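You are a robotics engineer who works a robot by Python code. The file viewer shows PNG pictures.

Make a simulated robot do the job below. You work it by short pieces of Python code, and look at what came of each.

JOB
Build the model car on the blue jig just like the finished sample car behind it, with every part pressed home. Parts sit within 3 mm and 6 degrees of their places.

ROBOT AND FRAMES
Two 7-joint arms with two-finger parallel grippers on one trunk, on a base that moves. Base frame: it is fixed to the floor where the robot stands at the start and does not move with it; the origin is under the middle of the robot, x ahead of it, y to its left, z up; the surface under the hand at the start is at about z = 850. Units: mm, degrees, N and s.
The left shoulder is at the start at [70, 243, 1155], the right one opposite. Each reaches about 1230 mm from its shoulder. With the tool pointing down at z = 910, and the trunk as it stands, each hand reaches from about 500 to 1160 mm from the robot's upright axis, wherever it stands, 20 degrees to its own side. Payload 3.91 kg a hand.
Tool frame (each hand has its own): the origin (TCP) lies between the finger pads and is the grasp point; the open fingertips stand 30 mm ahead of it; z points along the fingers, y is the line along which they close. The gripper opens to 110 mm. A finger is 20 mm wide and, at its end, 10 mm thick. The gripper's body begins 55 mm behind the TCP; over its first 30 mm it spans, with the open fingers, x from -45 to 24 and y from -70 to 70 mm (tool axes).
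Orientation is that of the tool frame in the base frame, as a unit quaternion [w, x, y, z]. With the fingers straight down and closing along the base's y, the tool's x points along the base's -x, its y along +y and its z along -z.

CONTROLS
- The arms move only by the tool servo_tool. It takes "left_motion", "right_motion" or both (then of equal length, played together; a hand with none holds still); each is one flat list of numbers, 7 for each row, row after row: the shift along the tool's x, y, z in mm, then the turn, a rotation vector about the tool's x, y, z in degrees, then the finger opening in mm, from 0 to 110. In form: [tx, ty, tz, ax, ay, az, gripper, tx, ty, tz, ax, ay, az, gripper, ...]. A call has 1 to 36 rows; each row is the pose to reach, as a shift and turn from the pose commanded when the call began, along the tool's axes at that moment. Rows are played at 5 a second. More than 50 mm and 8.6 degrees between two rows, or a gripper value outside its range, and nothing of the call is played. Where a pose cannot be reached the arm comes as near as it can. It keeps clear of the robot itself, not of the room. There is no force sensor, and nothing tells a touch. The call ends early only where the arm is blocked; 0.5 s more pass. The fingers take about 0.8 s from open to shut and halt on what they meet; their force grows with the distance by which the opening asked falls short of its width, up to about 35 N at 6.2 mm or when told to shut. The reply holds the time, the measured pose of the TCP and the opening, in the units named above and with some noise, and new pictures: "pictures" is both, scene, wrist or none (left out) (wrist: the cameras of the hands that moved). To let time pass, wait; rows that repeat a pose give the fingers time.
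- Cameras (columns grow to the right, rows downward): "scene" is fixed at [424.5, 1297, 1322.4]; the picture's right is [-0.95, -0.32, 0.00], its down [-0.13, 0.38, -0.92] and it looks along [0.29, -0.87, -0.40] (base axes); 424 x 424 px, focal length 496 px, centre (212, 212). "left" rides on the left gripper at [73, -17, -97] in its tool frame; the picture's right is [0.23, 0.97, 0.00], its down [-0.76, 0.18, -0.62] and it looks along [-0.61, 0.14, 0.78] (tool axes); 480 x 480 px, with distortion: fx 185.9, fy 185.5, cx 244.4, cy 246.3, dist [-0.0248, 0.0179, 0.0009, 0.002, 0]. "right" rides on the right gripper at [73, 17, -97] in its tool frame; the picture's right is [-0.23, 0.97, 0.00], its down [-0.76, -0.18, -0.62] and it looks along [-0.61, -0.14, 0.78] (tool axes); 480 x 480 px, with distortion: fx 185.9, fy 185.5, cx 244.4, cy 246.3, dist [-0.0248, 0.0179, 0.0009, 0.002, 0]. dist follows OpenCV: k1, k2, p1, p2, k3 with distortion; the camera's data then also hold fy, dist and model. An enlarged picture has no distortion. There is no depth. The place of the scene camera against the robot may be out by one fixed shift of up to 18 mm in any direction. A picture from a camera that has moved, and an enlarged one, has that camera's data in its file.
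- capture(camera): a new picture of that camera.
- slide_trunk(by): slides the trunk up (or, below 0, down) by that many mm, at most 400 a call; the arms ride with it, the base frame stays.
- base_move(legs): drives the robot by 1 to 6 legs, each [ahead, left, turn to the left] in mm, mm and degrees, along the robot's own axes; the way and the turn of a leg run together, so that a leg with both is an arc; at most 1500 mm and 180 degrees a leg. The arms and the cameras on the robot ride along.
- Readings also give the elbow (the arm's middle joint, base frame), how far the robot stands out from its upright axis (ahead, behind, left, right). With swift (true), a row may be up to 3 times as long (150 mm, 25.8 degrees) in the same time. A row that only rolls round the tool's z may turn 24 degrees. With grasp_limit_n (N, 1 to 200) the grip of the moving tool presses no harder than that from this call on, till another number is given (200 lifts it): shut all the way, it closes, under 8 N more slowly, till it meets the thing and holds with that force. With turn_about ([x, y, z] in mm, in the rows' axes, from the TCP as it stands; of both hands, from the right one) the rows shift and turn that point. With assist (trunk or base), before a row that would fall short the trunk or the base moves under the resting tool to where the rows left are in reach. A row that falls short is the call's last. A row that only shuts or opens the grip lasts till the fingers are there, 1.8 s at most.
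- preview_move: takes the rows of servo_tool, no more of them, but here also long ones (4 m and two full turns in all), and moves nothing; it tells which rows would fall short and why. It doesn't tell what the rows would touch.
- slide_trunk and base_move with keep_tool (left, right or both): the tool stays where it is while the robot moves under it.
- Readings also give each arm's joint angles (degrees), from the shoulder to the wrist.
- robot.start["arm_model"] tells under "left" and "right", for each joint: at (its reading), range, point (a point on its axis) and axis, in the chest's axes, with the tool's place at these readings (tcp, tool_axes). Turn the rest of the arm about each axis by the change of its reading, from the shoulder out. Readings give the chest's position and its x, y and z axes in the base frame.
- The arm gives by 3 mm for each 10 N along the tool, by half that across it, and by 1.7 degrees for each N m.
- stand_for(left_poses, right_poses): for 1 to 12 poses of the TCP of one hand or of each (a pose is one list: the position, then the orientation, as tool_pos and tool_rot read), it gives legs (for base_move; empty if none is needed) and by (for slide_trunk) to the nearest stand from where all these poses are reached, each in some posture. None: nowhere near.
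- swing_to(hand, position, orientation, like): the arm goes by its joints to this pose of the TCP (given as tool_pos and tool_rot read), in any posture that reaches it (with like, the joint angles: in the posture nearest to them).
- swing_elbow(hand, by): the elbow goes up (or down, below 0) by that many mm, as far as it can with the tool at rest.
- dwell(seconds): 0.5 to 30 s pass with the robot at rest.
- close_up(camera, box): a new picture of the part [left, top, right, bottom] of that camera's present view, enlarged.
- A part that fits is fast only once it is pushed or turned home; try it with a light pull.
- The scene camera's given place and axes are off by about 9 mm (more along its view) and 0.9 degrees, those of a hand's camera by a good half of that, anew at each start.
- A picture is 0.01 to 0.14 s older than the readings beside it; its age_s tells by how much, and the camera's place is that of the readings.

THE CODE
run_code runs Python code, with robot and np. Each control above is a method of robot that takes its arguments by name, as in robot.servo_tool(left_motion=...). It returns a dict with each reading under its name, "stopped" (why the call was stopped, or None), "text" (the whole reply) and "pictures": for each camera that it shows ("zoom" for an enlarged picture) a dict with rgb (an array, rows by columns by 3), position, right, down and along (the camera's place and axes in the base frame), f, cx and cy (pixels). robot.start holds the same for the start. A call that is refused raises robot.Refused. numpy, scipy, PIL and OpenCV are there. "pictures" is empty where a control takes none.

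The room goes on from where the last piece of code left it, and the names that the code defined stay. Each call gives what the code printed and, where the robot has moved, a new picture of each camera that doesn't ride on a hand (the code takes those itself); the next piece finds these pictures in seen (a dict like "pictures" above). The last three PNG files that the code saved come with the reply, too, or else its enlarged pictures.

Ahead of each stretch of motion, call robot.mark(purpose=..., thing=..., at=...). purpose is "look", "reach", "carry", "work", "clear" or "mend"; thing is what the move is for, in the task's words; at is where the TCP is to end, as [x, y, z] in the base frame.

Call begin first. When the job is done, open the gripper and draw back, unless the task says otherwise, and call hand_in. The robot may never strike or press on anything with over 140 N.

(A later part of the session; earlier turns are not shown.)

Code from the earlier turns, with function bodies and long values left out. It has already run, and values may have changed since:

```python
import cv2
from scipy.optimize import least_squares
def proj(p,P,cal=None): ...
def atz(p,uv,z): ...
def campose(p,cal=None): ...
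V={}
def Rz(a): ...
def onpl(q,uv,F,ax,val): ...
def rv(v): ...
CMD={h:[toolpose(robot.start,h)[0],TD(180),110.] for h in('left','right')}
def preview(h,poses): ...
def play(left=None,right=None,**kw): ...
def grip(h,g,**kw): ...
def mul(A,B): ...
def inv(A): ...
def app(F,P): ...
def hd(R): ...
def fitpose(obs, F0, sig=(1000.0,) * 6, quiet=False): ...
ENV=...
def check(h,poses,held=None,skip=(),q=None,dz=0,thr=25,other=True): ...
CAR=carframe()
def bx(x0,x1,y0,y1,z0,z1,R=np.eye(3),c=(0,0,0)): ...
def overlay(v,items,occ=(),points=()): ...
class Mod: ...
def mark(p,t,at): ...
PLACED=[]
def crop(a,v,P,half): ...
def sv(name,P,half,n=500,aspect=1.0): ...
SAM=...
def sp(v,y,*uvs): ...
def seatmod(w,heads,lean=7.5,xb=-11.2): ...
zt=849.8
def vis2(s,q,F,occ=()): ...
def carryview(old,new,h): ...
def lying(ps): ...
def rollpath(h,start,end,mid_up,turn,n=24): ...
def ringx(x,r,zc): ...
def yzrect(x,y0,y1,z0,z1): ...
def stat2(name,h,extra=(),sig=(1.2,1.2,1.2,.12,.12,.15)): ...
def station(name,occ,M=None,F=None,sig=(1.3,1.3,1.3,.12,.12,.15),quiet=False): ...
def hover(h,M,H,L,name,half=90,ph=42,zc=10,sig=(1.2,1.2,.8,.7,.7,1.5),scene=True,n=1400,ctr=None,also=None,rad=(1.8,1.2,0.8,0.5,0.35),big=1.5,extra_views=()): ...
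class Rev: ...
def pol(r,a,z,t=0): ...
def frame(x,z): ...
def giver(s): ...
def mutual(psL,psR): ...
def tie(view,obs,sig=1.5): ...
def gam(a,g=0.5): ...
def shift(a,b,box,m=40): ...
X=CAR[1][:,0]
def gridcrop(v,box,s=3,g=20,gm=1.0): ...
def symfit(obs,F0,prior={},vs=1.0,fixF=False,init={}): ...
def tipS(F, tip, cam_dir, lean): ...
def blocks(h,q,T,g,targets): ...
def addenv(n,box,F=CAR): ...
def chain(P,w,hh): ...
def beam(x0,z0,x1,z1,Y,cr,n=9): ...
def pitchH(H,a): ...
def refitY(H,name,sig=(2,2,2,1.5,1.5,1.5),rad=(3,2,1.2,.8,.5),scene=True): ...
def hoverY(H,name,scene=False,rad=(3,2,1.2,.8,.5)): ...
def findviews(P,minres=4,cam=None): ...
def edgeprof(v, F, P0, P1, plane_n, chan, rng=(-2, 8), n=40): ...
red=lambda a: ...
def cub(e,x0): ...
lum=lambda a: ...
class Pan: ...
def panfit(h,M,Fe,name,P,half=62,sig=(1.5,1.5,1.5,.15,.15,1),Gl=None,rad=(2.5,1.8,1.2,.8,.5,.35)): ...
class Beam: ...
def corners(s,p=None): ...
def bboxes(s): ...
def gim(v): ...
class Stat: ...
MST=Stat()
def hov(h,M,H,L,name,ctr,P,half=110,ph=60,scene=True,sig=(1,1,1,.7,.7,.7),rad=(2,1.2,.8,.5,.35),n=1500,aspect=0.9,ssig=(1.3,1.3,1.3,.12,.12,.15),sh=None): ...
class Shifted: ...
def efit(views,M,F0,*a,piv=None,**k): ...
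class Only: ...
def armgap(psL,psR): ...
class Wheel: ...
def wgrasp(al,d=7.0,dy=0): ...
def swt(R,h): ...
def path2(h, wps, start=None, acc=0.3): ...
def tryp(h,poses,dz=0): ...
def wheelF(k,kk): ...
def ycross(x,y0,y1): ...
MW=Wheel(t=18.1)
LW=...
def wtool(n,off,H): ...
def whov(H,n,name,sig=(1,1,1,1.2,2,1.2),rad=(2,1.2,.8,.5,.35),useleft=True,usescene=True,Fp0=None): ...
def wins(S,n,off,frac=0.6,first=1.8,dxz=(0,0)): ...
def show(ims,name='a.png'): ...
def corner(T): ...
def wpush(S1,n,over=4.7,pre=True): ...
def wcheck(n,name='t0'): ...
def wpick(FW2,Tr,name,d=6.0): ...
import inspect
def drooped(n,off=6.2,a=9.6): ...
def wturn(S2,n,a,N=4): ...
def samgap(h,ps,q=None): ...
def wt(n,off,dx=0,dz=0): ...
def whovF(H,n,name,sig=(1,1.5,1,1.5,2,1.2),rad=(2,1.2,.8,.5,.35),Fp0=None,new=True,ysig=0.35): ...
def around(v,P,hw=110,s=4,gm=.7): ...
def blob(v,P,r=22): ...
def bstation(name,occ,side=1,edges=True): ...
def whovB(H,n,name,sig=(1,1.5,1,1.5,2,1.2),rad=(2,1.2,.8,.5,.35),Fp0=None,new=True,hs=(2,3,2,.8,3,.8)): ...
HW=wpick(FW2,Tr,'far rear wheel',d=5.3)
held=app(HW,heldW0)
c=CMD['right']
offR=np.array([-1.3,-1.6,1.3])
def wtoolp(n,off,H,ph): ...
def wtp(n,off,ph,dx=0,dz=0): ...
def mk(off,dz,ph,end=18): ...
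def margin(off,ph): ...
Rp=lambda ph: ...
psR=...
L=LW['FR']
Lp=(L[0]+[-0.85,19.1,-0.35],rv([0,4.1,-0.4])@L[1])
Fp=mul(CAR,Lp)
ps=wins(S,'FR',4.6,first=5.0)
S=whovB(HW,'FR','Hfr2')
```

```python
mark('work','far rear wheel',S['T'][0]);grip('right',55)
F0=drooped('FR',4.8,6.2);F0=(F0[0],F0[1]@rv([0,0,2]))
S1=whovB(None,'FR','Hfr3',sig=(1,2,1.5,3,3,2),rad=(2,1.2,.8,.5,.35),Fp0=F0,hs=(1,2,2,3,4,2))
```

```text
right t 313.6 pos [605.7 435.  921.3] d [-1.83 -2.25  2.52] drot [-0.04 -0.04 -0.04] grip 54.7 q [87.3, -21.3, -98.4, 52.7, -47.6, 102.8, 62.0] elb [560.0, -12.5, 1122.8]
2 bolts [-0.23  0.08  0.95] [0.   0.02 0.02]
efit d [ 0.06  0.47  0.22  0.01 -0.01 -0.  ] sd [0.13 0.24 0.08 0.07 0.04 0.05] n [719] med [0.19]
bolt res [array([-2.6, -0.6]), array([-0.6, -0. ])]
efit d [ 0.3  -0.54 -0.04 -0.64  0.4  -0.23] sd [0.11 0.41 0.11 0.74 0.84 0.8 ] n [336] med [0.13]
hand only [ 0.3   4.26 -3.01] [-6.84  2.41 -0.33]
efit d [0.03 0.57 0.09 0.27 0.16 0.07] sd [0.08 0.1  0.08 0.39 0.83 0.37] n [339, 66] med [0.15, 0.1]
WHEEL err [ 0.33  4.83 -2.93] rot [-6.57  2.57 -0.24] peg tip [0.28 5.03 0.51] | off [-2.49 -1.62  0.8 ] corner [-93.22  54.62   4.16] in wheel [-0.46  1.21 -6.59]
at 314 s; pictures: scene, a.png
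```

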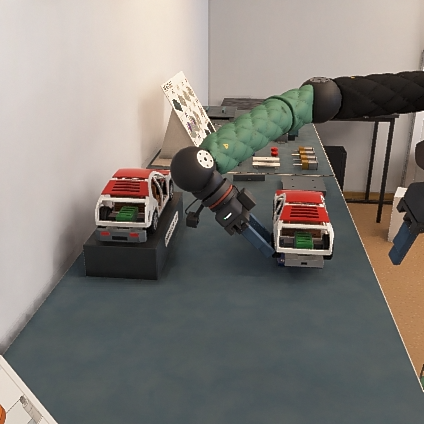

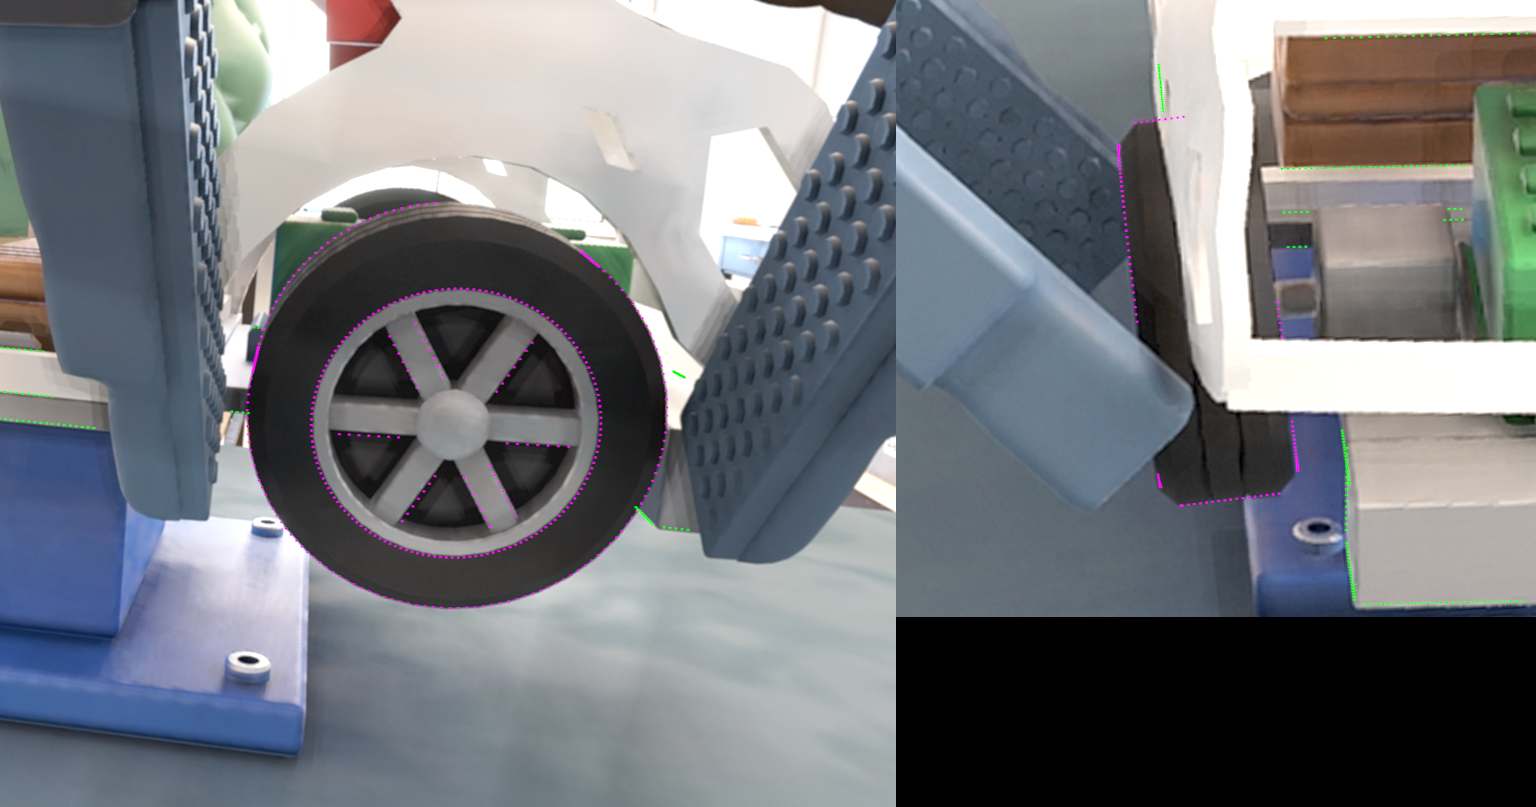

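```python
S1['T']=(S1['T'][0]+CAR[1][:,1]*0.8,S1['T'][1])
ps,rowW=wpush(S1,'FR');print(preview('right',ps))
mark('work','far rear wheel',wtoolp('FR',0,HW,2)[0]);play(right=ps)
S2=whovB(None,'FR','Hfr4',sig=(1,2,1.5,3,3,2),Fp0=mul(CAR,(LW['FR'][0],rv([0,2.5,0])@LW['FR'][1])),hs=(1,2,1,2,6,2))
```

```text
every row is in reach
right t 316.6 pos [606.5 434.8 921.9] d [ 2.97 -2.41  3.7 ] drot [ 0.04 -0.06 -0.45] grip 30.1 q [86.1, -21.0, -95.9, 52.9, -49.9, 103.8, 63.4] elb [558.0, -11.7, 1116.8]
2 bolts [-0.57 -0.17  0.41] [0.   0.02 0.02]
efit d [ 0.05  0.4   0.2   0.01 -0.01 -0.  ] sd [0.11 0.2  0.08 0.07 0.04 0.05] n [814] med [0.18]
bolt res [array([-2.3, -0.6]), array([-0.5, -0.1])]
efit d [-0.23 -1.65 -0.3   0.85  2.5   0.05] sd [0.11 0.44 0.09 0.74 0.52 1.21] n [205] med [0.07]
hand only [-0.23 -1.65 -0.3 ] [0.85 5.   0.07]
efit d [ 0.17  1.01  0.09 -1.76  0.29 -0.75] sd [0.08 0.08 0.06 0.34 0.51 0.28] n [208, 85] med [0.13, 0.14]
WHEEL err [-0.06 -0.64 -0.22] rot [-0.88  5.29 -0.76] peg tip [-0.44 -0.64  0.26] | off [ 2.2  -0.76  1.75] corner [-93.95  55.49   4.47] in wheel [-0.2  -0.45 -0.06]
at 317 s; pictures: scene, a.png
```

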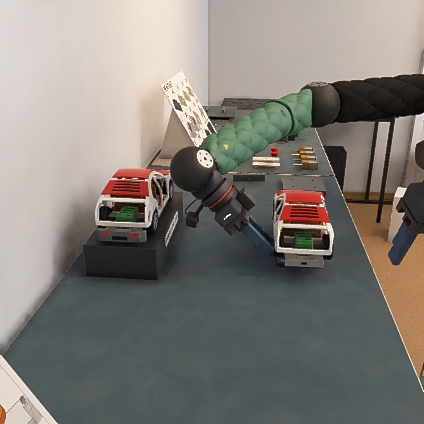

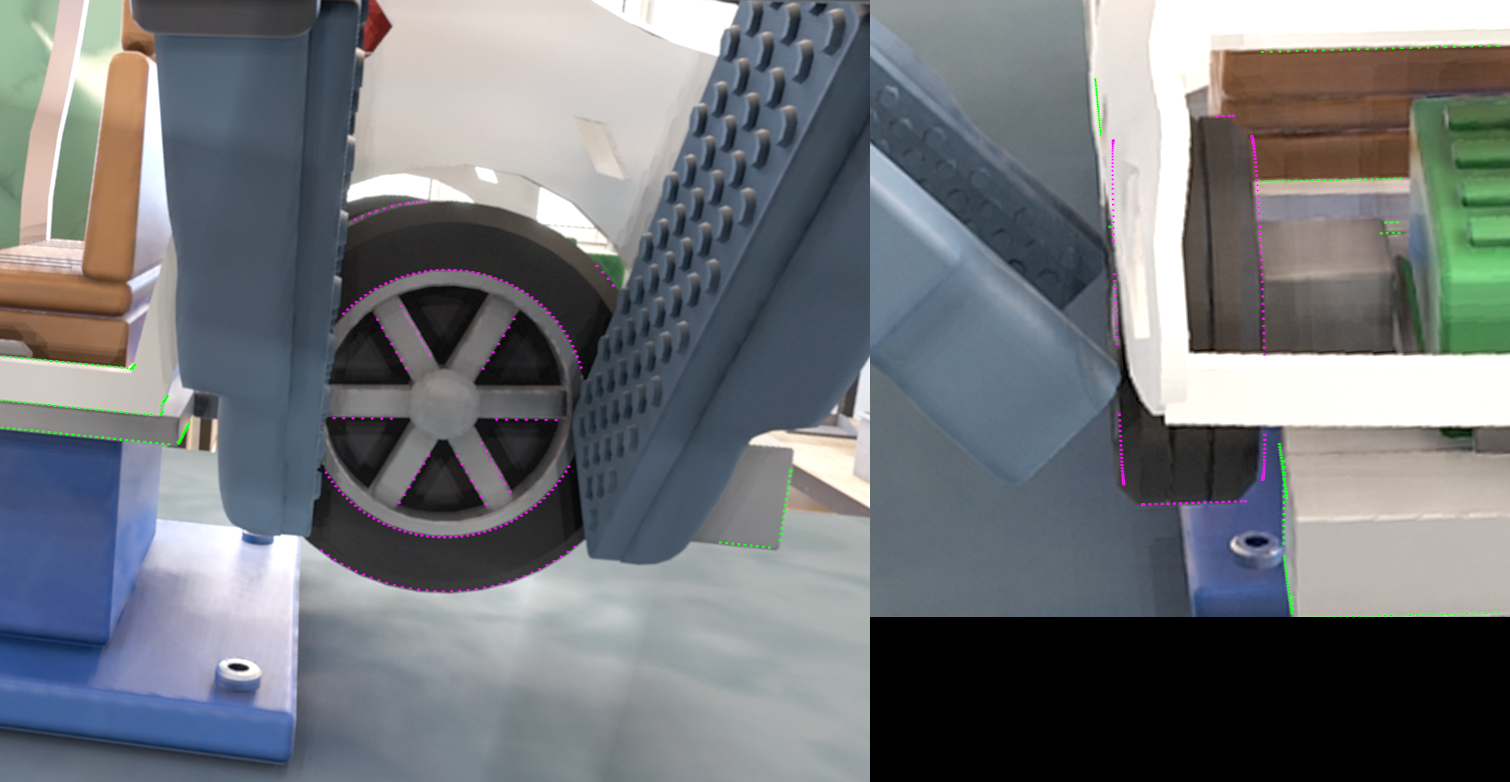

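```python
PLACED.append((MW,LW['FR']));Fp=mul(CAR,LW['FR']);ENV['wFR']=(app(Fp,[0,0,-9]),Fp[1],np.array([23,23,9.]))
for nm,P in(('bF',np.array([925,-50,864.])),('bR',np.array([770,-95,864.])),('samF',app(SAM,[132,0,0])),('samR',app(SAM,[-150,0,0])),('slotF',app(CAR,[126.4,0,-7])),('slotR',app(CAR,[-144.5,0,-7]))):
    o=[]
    for k,r in findviews(P):
        cc=campose(V[k])[0];d=(cc-P);d=d/np.linalg.norm(d)
        if nm in('samF','slotF') and d@X<0.15:continue
        if nm in('samR','slotR') and d@X>-0.15:continue
        if V[k]['cam']=='scene' and nm=='slotR' :continue
        o.append('%s(%.1f,%s)'%(k,r,V[k]['cam'][0]))
    print(nm,' '.join(o))
sv('SslR',app(CAR,[-144.5,0,0]),62,n=950,aspect=0.7);sv('SsamR2',app(SAM,[-150,0,0]),62,n=950,aspect=0.7)
show([gam(V['SslR']['rgb'],.9),gam(V['SsamR2']['rgb'],.8)])
```

```text
bF S0r(2.3,s) R0fp(2.1,r) R1bF(5.4,r) Sbody(5.5,s) R2body(3.4,r) Ibd2(3.0,r) Ibd2s(4.3,s) Hnr(1.7,r) Hnrl(2.2,l) Hnr2(1.7,r) Hnr2l(2.2,l) Hnr3(1.7,r) Hnr3l(2.2,l) Hnr4(1.7,r) Hnr4l(2.2,l) Hnfl(2.7,l) Hnf2l(2.7,l) Hnf3l(2.7,l) Hnf4l(2.7,l) Hnf5l(2.7,l) Hnf6l(2.7,l) W1bF(6.8,r)
bR S0r(2.3,s) R0a(2.7,r) L0r(2.1,l) R1bR(5.4,r) Sbody(5.5,s) Ibd2s(4.3,s) Hnrl(2.3,l) Hnr2l(2.3,l) Hnr3l(2.3,l) Hnr4l(2.3,l) Hnfl(2.8,l) Hnf2l(2.8,l) Hnf3l(2.8,l) Hnf4l(2.8,l) Hnf5l(2.8,l) Hnf6l(2.8,l) W1bR(6.8,r) W2bR(6.1,r)
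samF R0b(2.6,r) R0fp(2.1,r)
samR S0mid(3.8,s) S1f(4.4,s)
slotF R1body(1.6,r)
slotR L1jig(3.8,l) Hnrl(5.6,l) Hnr2l(5.5,l) Hnr3l(5.5,l) Hnr4l(5.6,l)
at 317 s; pictures: a.png
```

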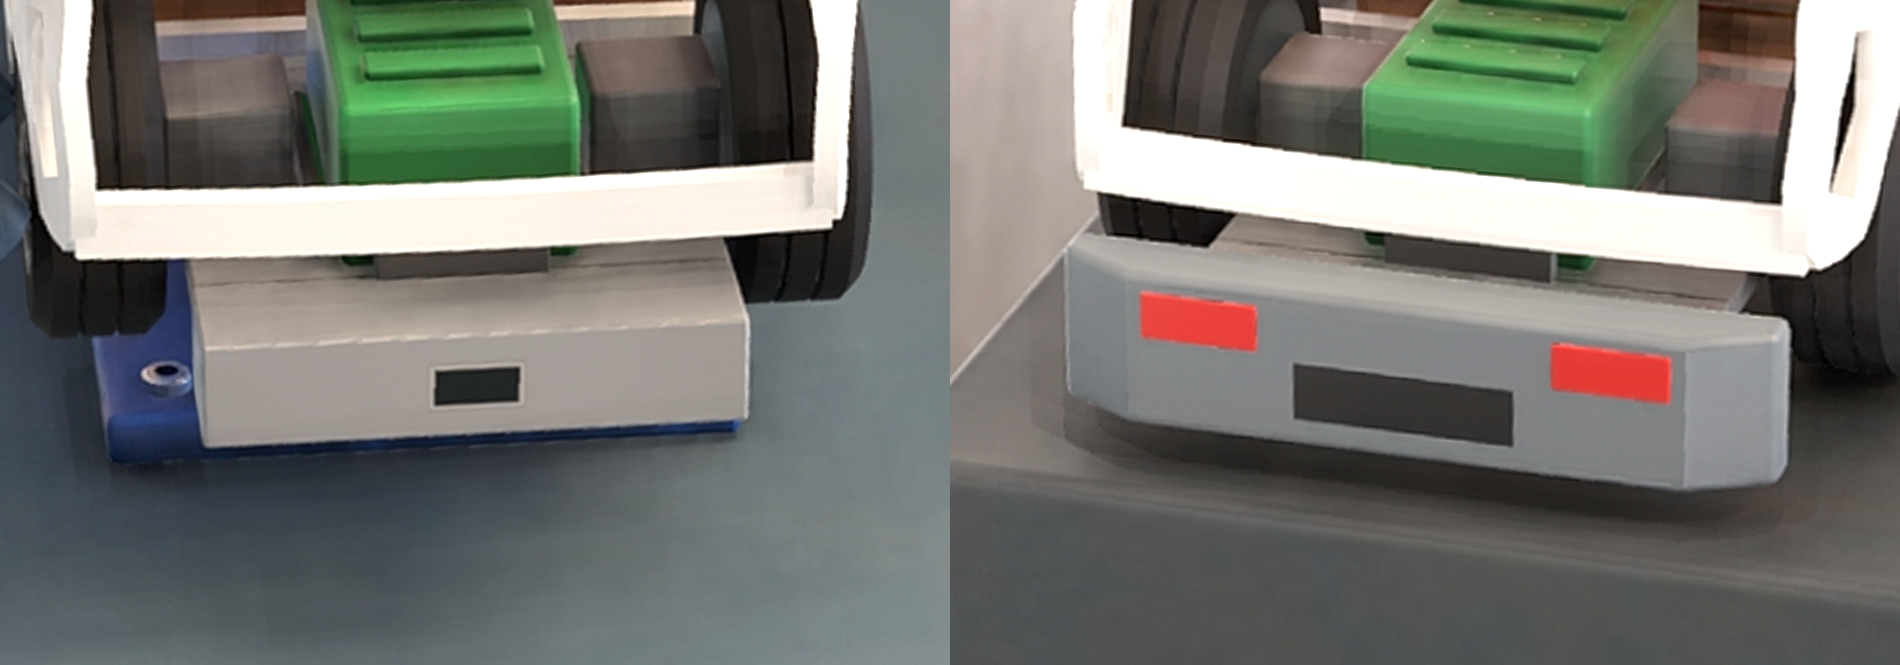

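```python
def cr(v,P,half,size=660,gm=.7):
    a=crop(gam(V[v]['rgb'],gm),v,P,half);s=size/max(a.shape[:2]);return cv2.resize(a,None,fx=s,fy=s,interpolation=cv2.INTER_CUBIC)
pF=np.array([925,-50,864.]);pR=np.array([770,-95,864.]);pS=app(SAM,[132,0,0])
show([cr('R1bF',pF,65),cr('R1bR',pR,65),cr('R0b',pS,75)],'a.png')
show([cr('R0fp',pS,75),cr('R0fp',pF,70),cr('R2body',pF,70)],'b.png')
sv('SbF',pF,65,n=900,aspect=0.6);sv('SbR',pR,65,n=900,aspect=0.6)
show([gam(V['SbF']['rgb'],.7),gam(V['SbR']['rgb'],.7)],'c.png')
```

```text
at 317 s; pictures: a.png, b.png, c.png
```

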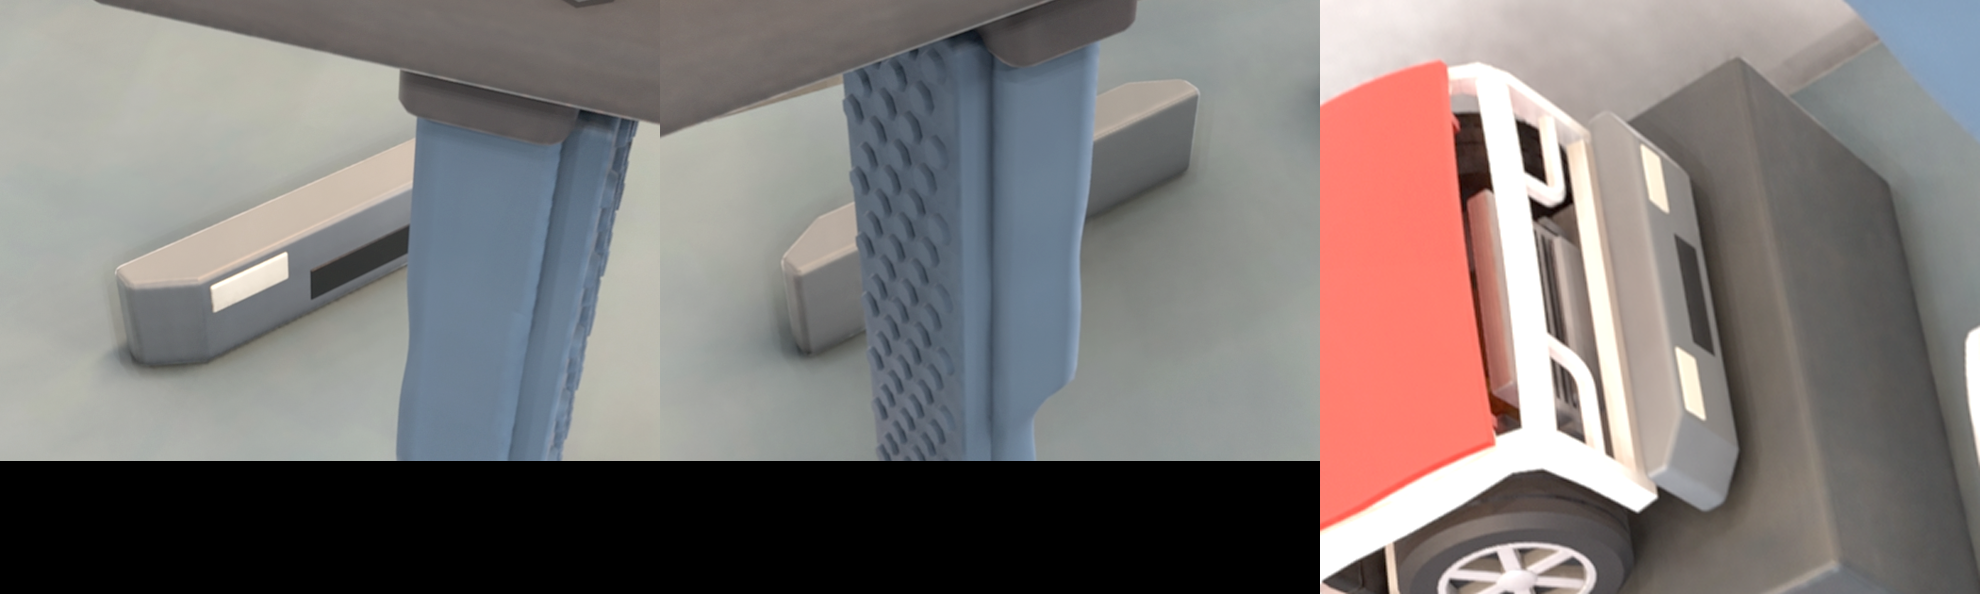

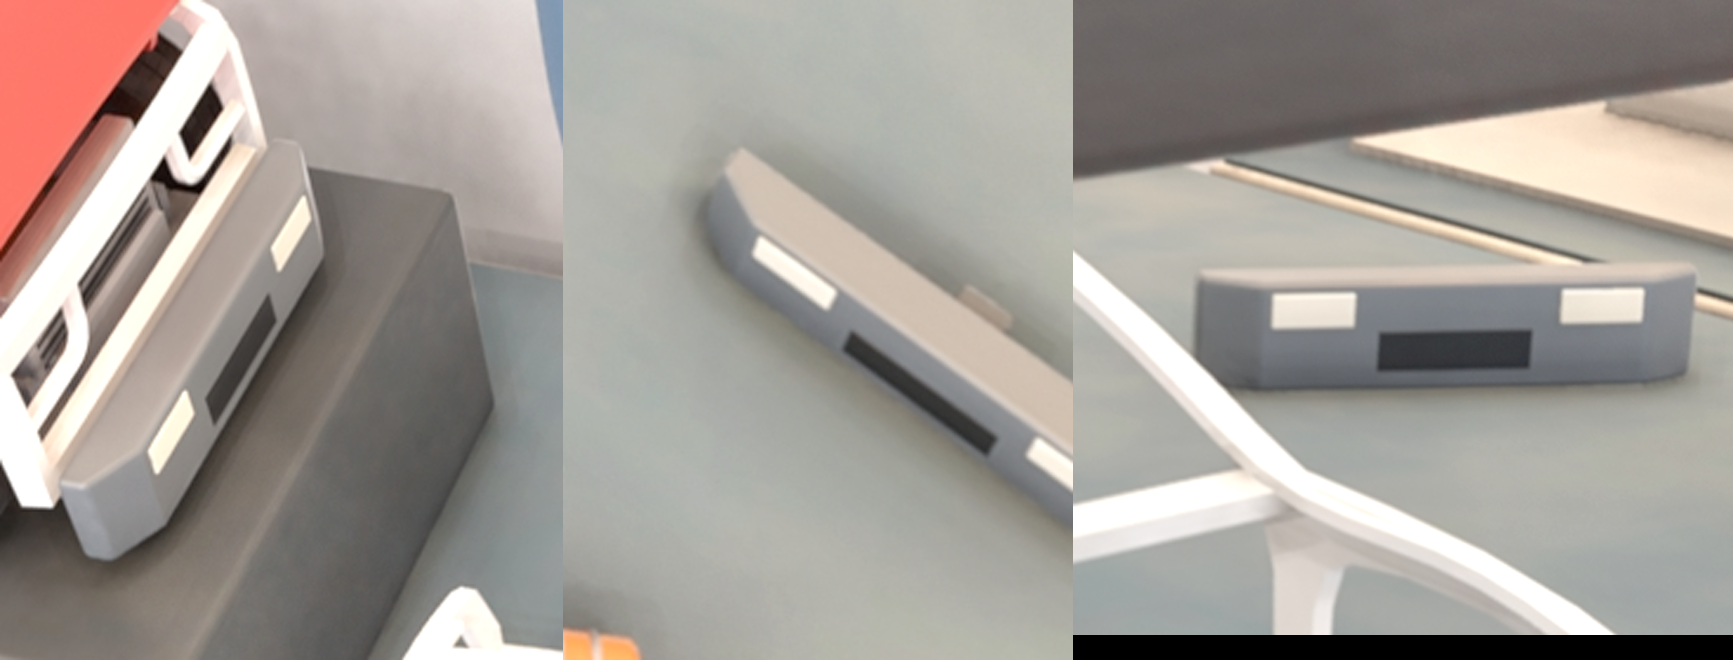

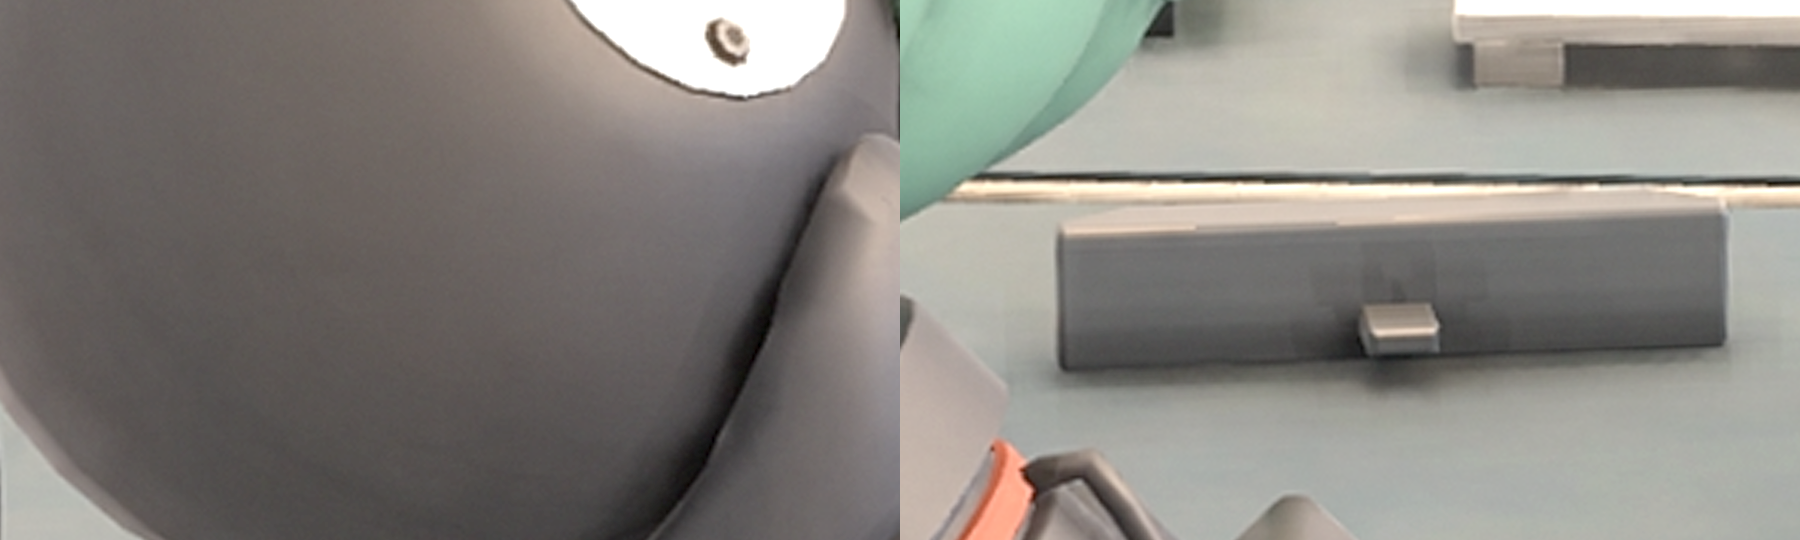

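```python
show([gridcrop('W2bR',[380,250,620,550],3,20,.7),gridcrop('W2bR',[380,550,620,850],3,20,.7)],'a.png')
show([gridcrop('SbR',[140,170,850,400],2.7,20,.7)],'b.png')
show([gridcrop('SsamR2',[100,200,860,510],2.5,20,.8)],'c.png')
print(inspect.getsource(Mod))
```

```text
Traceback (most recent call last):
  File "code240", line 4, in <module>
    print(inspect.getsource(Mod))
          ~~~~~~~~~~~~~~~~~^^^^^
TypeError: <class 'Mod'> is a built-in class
at 317 s; pictures: a.png, b.png, c.png
```

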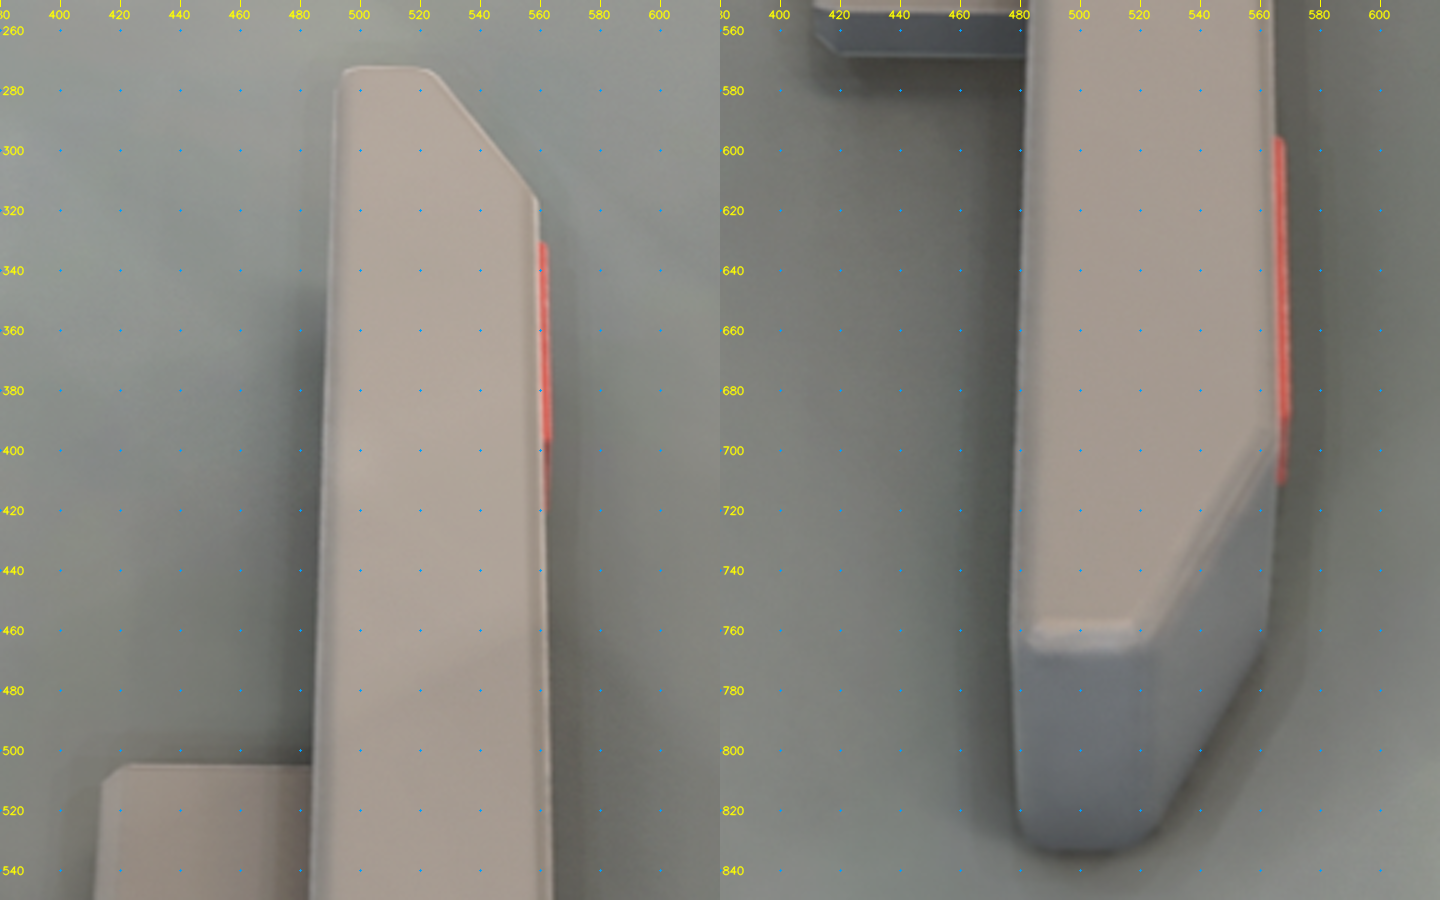

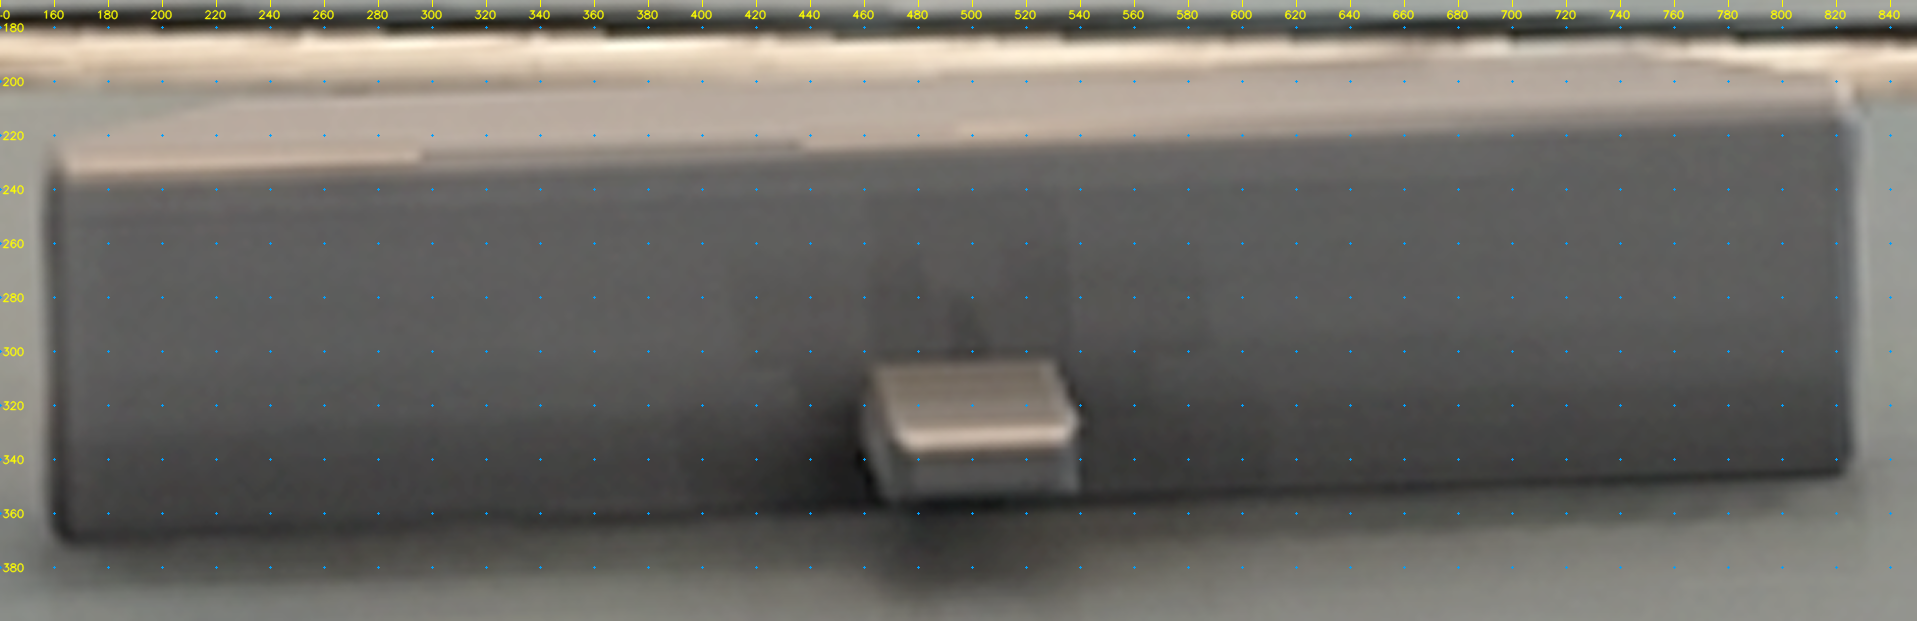

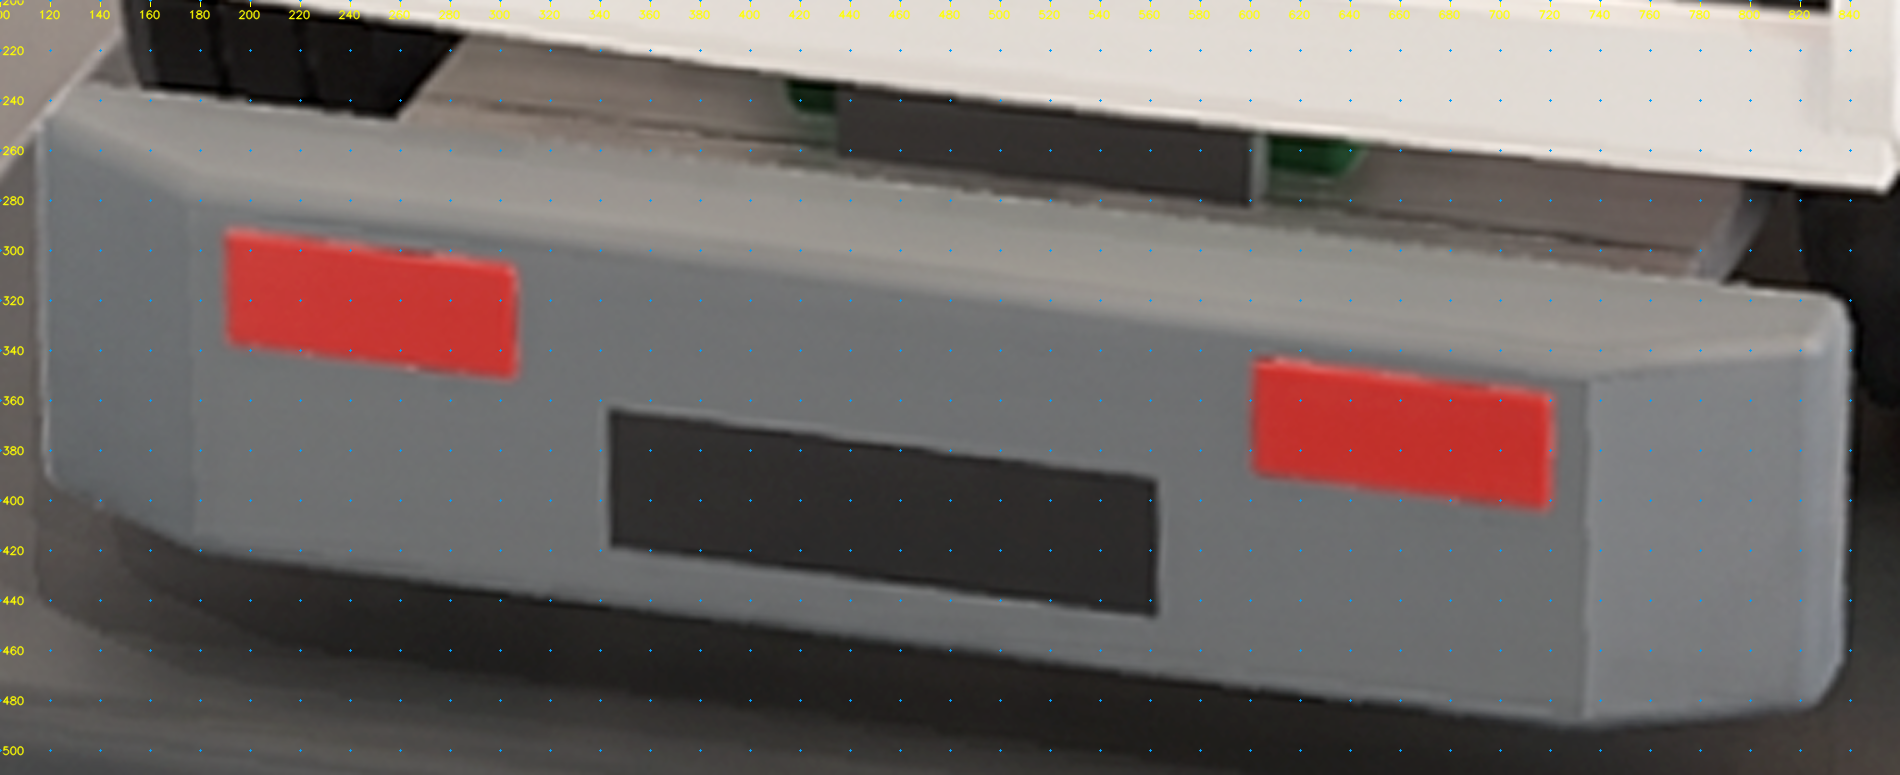

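```python
names=['hw','H','t','te','yf','tl','tw','z0','z1','l0','l1','lz0','lz1','gw','gz0','gz1']
p0=dict(hw=48.3,H=21,t=11,te=5,yf=38,tl=11,tw=5,z0=5,z1=9.3,l0=20,l1=36,lz0=12,lz1=19,gw=15,gz0=3,gz1=11)
O=[('SbR','0,hw,0',158,371.5),('SbR','0,-hw,0',826,346),('SbR','0,hw,H',158,232),('SbR','0,-hw,H',826,208.5),('SbR','0,tw,z1',461.5,305),('SbR','0,-tw,z1',530.5,302.5),('SbR','-tl,tw,z1',469,331),('SbR','-tl,-tw,z1',539.5,328),
('W2bR','0,hw,H',492,272),('W2bR','0,-hw,H',476.5,762),('W2bR','te,hw,H',524,273),('W2bR','te,-hw,H',523.5,762),('W2bR','t,yf,H',559.5,315),('W2bR','t,-yf,H',566,699),('W2bR','0,-hw,0',480,835),('W2bR','te,-hw,0',524,835),('W2bR','-tl,tw,z1',413.5,504.3),('W2bR','-tl,-tw,z1',411,553.5),('W2bR','-tl,-tw,z0',411.5,568.5),
('SsamR2','t,-yf,H',176,277),('SsamR2','t,yf,H',736,347),('SsamR2','t,-yf,0',178,421),('SsamR2','t,yf,0',735,492),('SsamR2','0,hw,H',840,316.5),('SsamR2','te,hw,H',829,337),('SsamR2','te,hw,0',828,484),('SsamR2','te,-hw,H',115,250),
('SsamR2','t+.6,-l1,lz1',190,292),('SsamR2','t+.6,-l0,lz1',306,306.5),('SsamR2','t+.6,-l0,lz0',306,352),('SsamR2','t+.6,-l1,lz0',190,337.5),('SsamR2','t+.6,l0,lz1',601,342.5),('SsamR2','t+.6,l1,lz1',721,357),('SsamR2','t+.6,l1,lz0',721,405),('SsamR2','t+.6,l0,lz0',601,390),
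('SsamR2','t,-gw,gz1',343.5,363),('SsamR2','t,gw,gz1',563.5,391),('SsamR2','t,gw,gz0',563.5,447),('SsamR2','t,-gw,gz0',343.5,418.5)]
def unp(x):
    p=dict(zip(names,x[:16]));FT=(np.array([x[16],x[17],zt]),Rz(x[18]));FS=mul(SAM,(np.array([-144.5,x[19],x[20]]),Rz(180)));return p,FT,FS
def res(x):
    p,FT,FS=unp(x);o=[]
    for v,e,a,b in O:
        P=app(FS if v=='SsamR2' else FT,np.array(eval(e,{},p),float))+(x[21:24] if v=='SbR' else x[24:27] if v=='W2bR' else 0)
        o.append((proj(V[v],P)-[a,b])/1.5)
    return np.r_[np.concatenate(o),x[21:24]/2,x[24:27]/1.0]
s=least_squares(res,np.r_[[p0[k] for k in names],770,-90,-70,0,-14,np.zeros(6)],loss='soft_l1');BP,FBR,FS=unp(s.x)
print({k:round(v,2) for k,v in BP.items()});print(FBR[0],hd(FBR[1]),s.x[19:]);print(np.round(np.linalg.norm(s.fun[:-6].reshape(-1,2),axis=1)*1.5,1))
# rear slot
show([gridcrop('SslR',[180,290,780,470],3.2,20,1.0)])
```

```text
{'hw': np.float64(48.62), 'H': np.float64(20.94), 't': np.float64(11.99), 'te': np.float64(6.07), 'yf': np.float64(38.02), 'tl': np.float64(12.05), 'tw': np.float64(5.08), 'z0': np.float64(4.58), 'z1': np.float64(8.42), 'l0': np.float64(20.01), 'l1': np.float64(36.02), 'lz0': np.float64(12.57), 'lz1': np.float64(19.21), 'gw': np.float64(14.99), 'gz0': np.float64(3.45), 'gz1': np.float64(11.45)}
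[762.92 -96.44 849.8 ] -69.10977507047501 [  0.92 -15.11   0.83   0.19   0.81  -0.2   -0.05   0.89]
[1.5 0.1 1.2 1.5 2.4 1.7 0.3 0.1 0.9 2.2 1.4 2.6 1.1 4.2 2.4 3.1 0.9 1.1 0.1 1.2 2.  0.5 1.1 2.4 0.2 2.2 1.1 1.  0.8 0.4 0.2 0.3 0.8 0.9 0.6 0.5 0.9 0.6 1. ]
at 317 s; pictures: a.png
```

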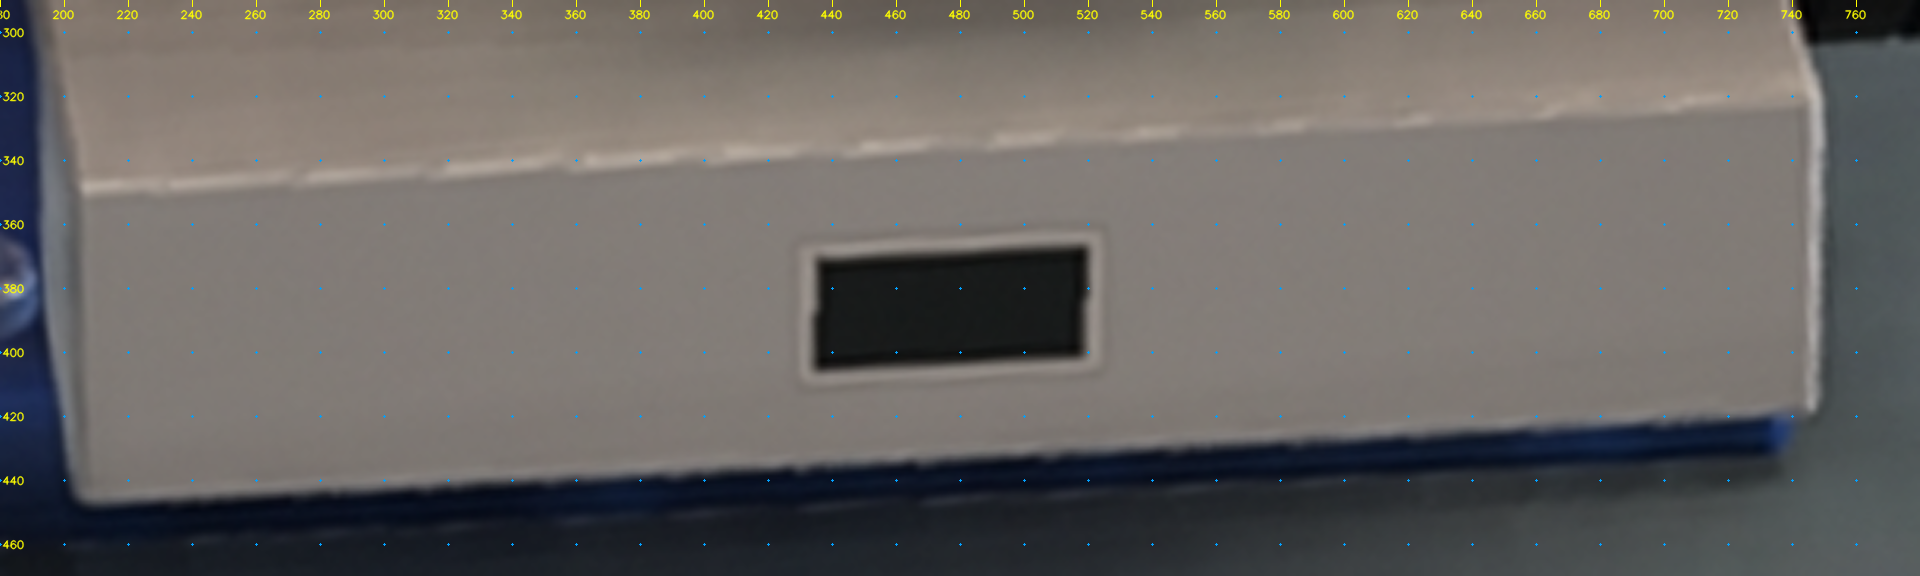

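```python
for uv in[(205,347),(747,320.5),(205,448),(748,419.5),(435,370.5),(520.5,366),(434,405.5),(519.5,401.5)]:print(onpl(V['SslR'],uv,CAR,0,-144.5))
def mkB(z0=4.6,z1=8.6):
    hw,H,t,te,yf,tl,tw=48.6,21,12,6,38,12,5.05
    bs=[bx(0,te,-hw,hw,0,H),bx(te,t,-yf,yf,0,H),bx(-tl,0,-tw,tw,z0,z1)]
    for s in(1,-1):
        d=np.array([te-t,s*(hw-yf),0.]);L_=np.linalg.norm(d);a=np.degrees(np.arctan2(d[1],d[0]))
        bs.append(bx(0,L_,*((0,5) if s>0 else (-5,0)),0,H,R=Rz(a),c=(t,s*yf,0)))
    pl=[(0,hw),(te,hw),(t,yf),(t,-yf),(te,-hw),(0,-hw)];ln=[]
    for i,(x,y) in enumerate(pl):
        x2,y2=pl[(i+1)%6]
        for z in(0,H):ln.append([(x,y,z),(x2,y2,z)])
        ln.append([(x,y,0),(x,y,H)])
    ex=[]
    for s in(1,-1):
        ln+=[[(0,s*tw,z0),(-tl+1,s*tw,z0)]];ex+=[[(0,s*tw,z1),(-tl+1,s*tw,z1)]]
    ln+=[[(-tl+.5,-tw,z),(-tl+.5,tw,z)] for z in(z0+.4,z1-.4)]
    def rect(x,y0,y1,a,b):return [[(x,y0,a),(x,y1,a)],[(x,y0,b),(x,y1,b)],[(x,y0,a),(x,y0,b)],[(x,y1,a),(x,y1,b)]]
    ex+=rect(t+.5,20,36,12.6,19.2)+rect(t+.5,-36,-20,12.6,19.2)+rect(t+.1,-15,15,3.45,11.45)
    return Mod(bs,extra=ex,lines=ln)
MB=mkB()
FBR=efit(['W2bR','W1bR','SbR'],MB,FBR,sig=(2,2,.5,.05,.05,1))
c0=atz(V['R2body'],proj(V['R2body'],pF),zt);print(c0)
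show([gridcrop('R1bF',[0,0,V['R1bF']['rgb'].shape[1],V['R1bF']['rgb'].shape[0]],1.3,40,.7),gam(overlay('W2bR',[(MB,FBR)]),.7)[200:900,300:700]])
```

```text
[-144.5    35.33   -0.17]
[-144.5   -35.85   -0.22]
[-144.5    35.58  -15.02]
[-144.5   -36.23  -14.89]
[-144.5     5.26   -5.29]
[-144.5    -5.99   -5.26]
[-144.5     5.41  -10.45]
[-144.5    -5.88  -10.49]
efit d [ 0.6   0.34  0.63 -0.    0.01 -0.01] sd [0.11 0.06 0.07 0.05 0.05 0.09] n [396, 478, 312] med [0.09, 0.13, 0.11]
[971.2 -78.9 849.8]
at 317 s; pictures: a.png
```

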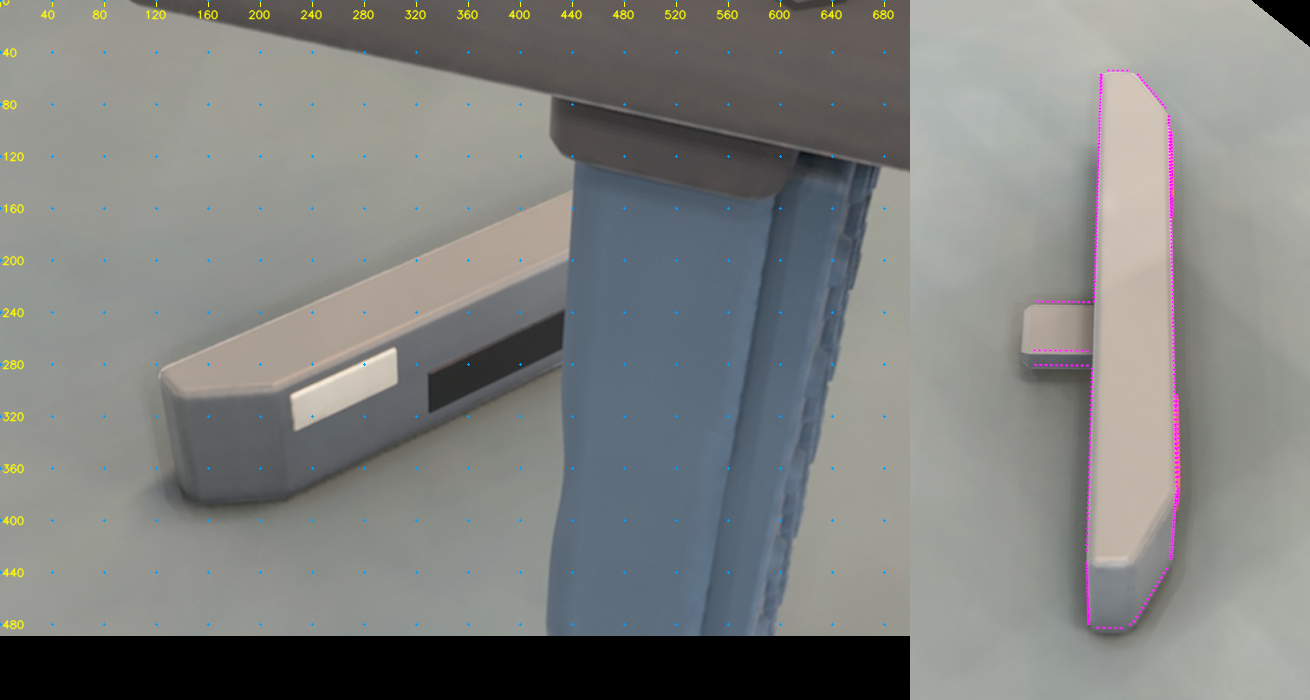

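```python
LBR=(np.array([-144.5,0,-14.2]),Rz(180))
Fs=efit(['SsamR2'],MST,SAM,MB.at(mul(SAM,LBR)),sig=(.01,2,2,.01,.01,.01),axes=SAM[1],rad=(2,1.2,.8,.5,.35))
Fb=efit(['SsamR2'],MB,mul(SAM,LBR),sig=(.01,2,2,.01,.01,.01),axes=SAM[1],rad=(2,1.2,.8,.5,.35))
print('bumper in sample',mul(inv(Fs),Fb)[0])
Fc=efit(['SslR'],MST,CAR,[],sig=(.01,2,2,.01,.01,.01),axes=SAM[1],rad=(2,1.2,.8,.5,.35))
for uv in[(205,347),(747,320.5),(205,448),(748,419.5),(435,370.5),(520.5,366),(434,405.5),(519.5,401.5)]:print(onpl(V['SslR'],uv,Fc,0,-144.5))
FBF=fitpose([('R1bF',(0,-48.6,21),(122,287)),('R1bF',(12,-38,21),(213,298)),('R1bF',(12,-38,0),(221,386)),('R1bF',(12.5,-36,12.6),(226,331)),('R1bF',(12.5,-20,19.2),(304,267)),('R1bF',(12,-15,3.45),(330,317))],(np.array([930,-50,zt]),Rz(165)),sig=(50,50,.5,.01,.01,30))
FBF=efit(['R1bF','R2body','R0fp'],MB,FBF,sig=(2,2,.3,.05,.05,1));print(FBF[0],hd(FBF[1]))
show([gam(overlay('SsamR2',[(MB,Fb),(MST,Fs)]),.8),crop(gam(overlay('R2body',[(MB,FBF)]),.7),'R2body',pF,70),crop(gam(overlay('R0fp',[(MB,FBF)]),.7),'R0fp',pF,70)])
```

```text
efit d [-0.    0.72 -0.97  0.    0.   -0.  ] sd [0.01 0.22 0.07 0.01 0.01 0.01] n [43] med [0.07]
efit d [-0.    0.94 -0.92 -0.    0.    0.  ] sd [0.01 0.12 0.06 0.01 0.01 0.01] n [465] med [0.07]
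bumper in sample [-144.5     0.22  -14.15]
efit d [-0.   -0.52 -0.72 -0.   -0.    0.  ] sd [0.01 0.1  0.07 0.01 0.01 0.01] n [208] med [0.07]
[-144.5    35.85    0.56]
[-144.5   -35.33    0.5 ]
[-144.5    36.09  -14.3 ]
[-144.5   -35.71  -14.17]
[-144.5     5.78   -4.57]
[-144.5    -5.47   -4.53]
[-144.5     5.93   -9.73]
[-144.5    -5.36   -9.77]
fit [929.25 -56.95 850.04] yaw 165.18 tilt [ 0. -0.] d [-0.75 -6.95  0.24  0.    0.    0.18] sd [0.5  0.34 0.48 0.01 0.01 0.63]
 res [1.7 2.9 2.1 2.1 0.5 2.4]
efit d [-2.21  2.62  2.13  0.01  0.01 -1.22] sd [0.1  0.14 0.08 0.05 0.05 0.17] n [266, 460, 325] med [0.07, 0.2, 0.53]
[927.04 -54.33 852.17] 163.96106427784565
at 317 s; pictures: a.png
```

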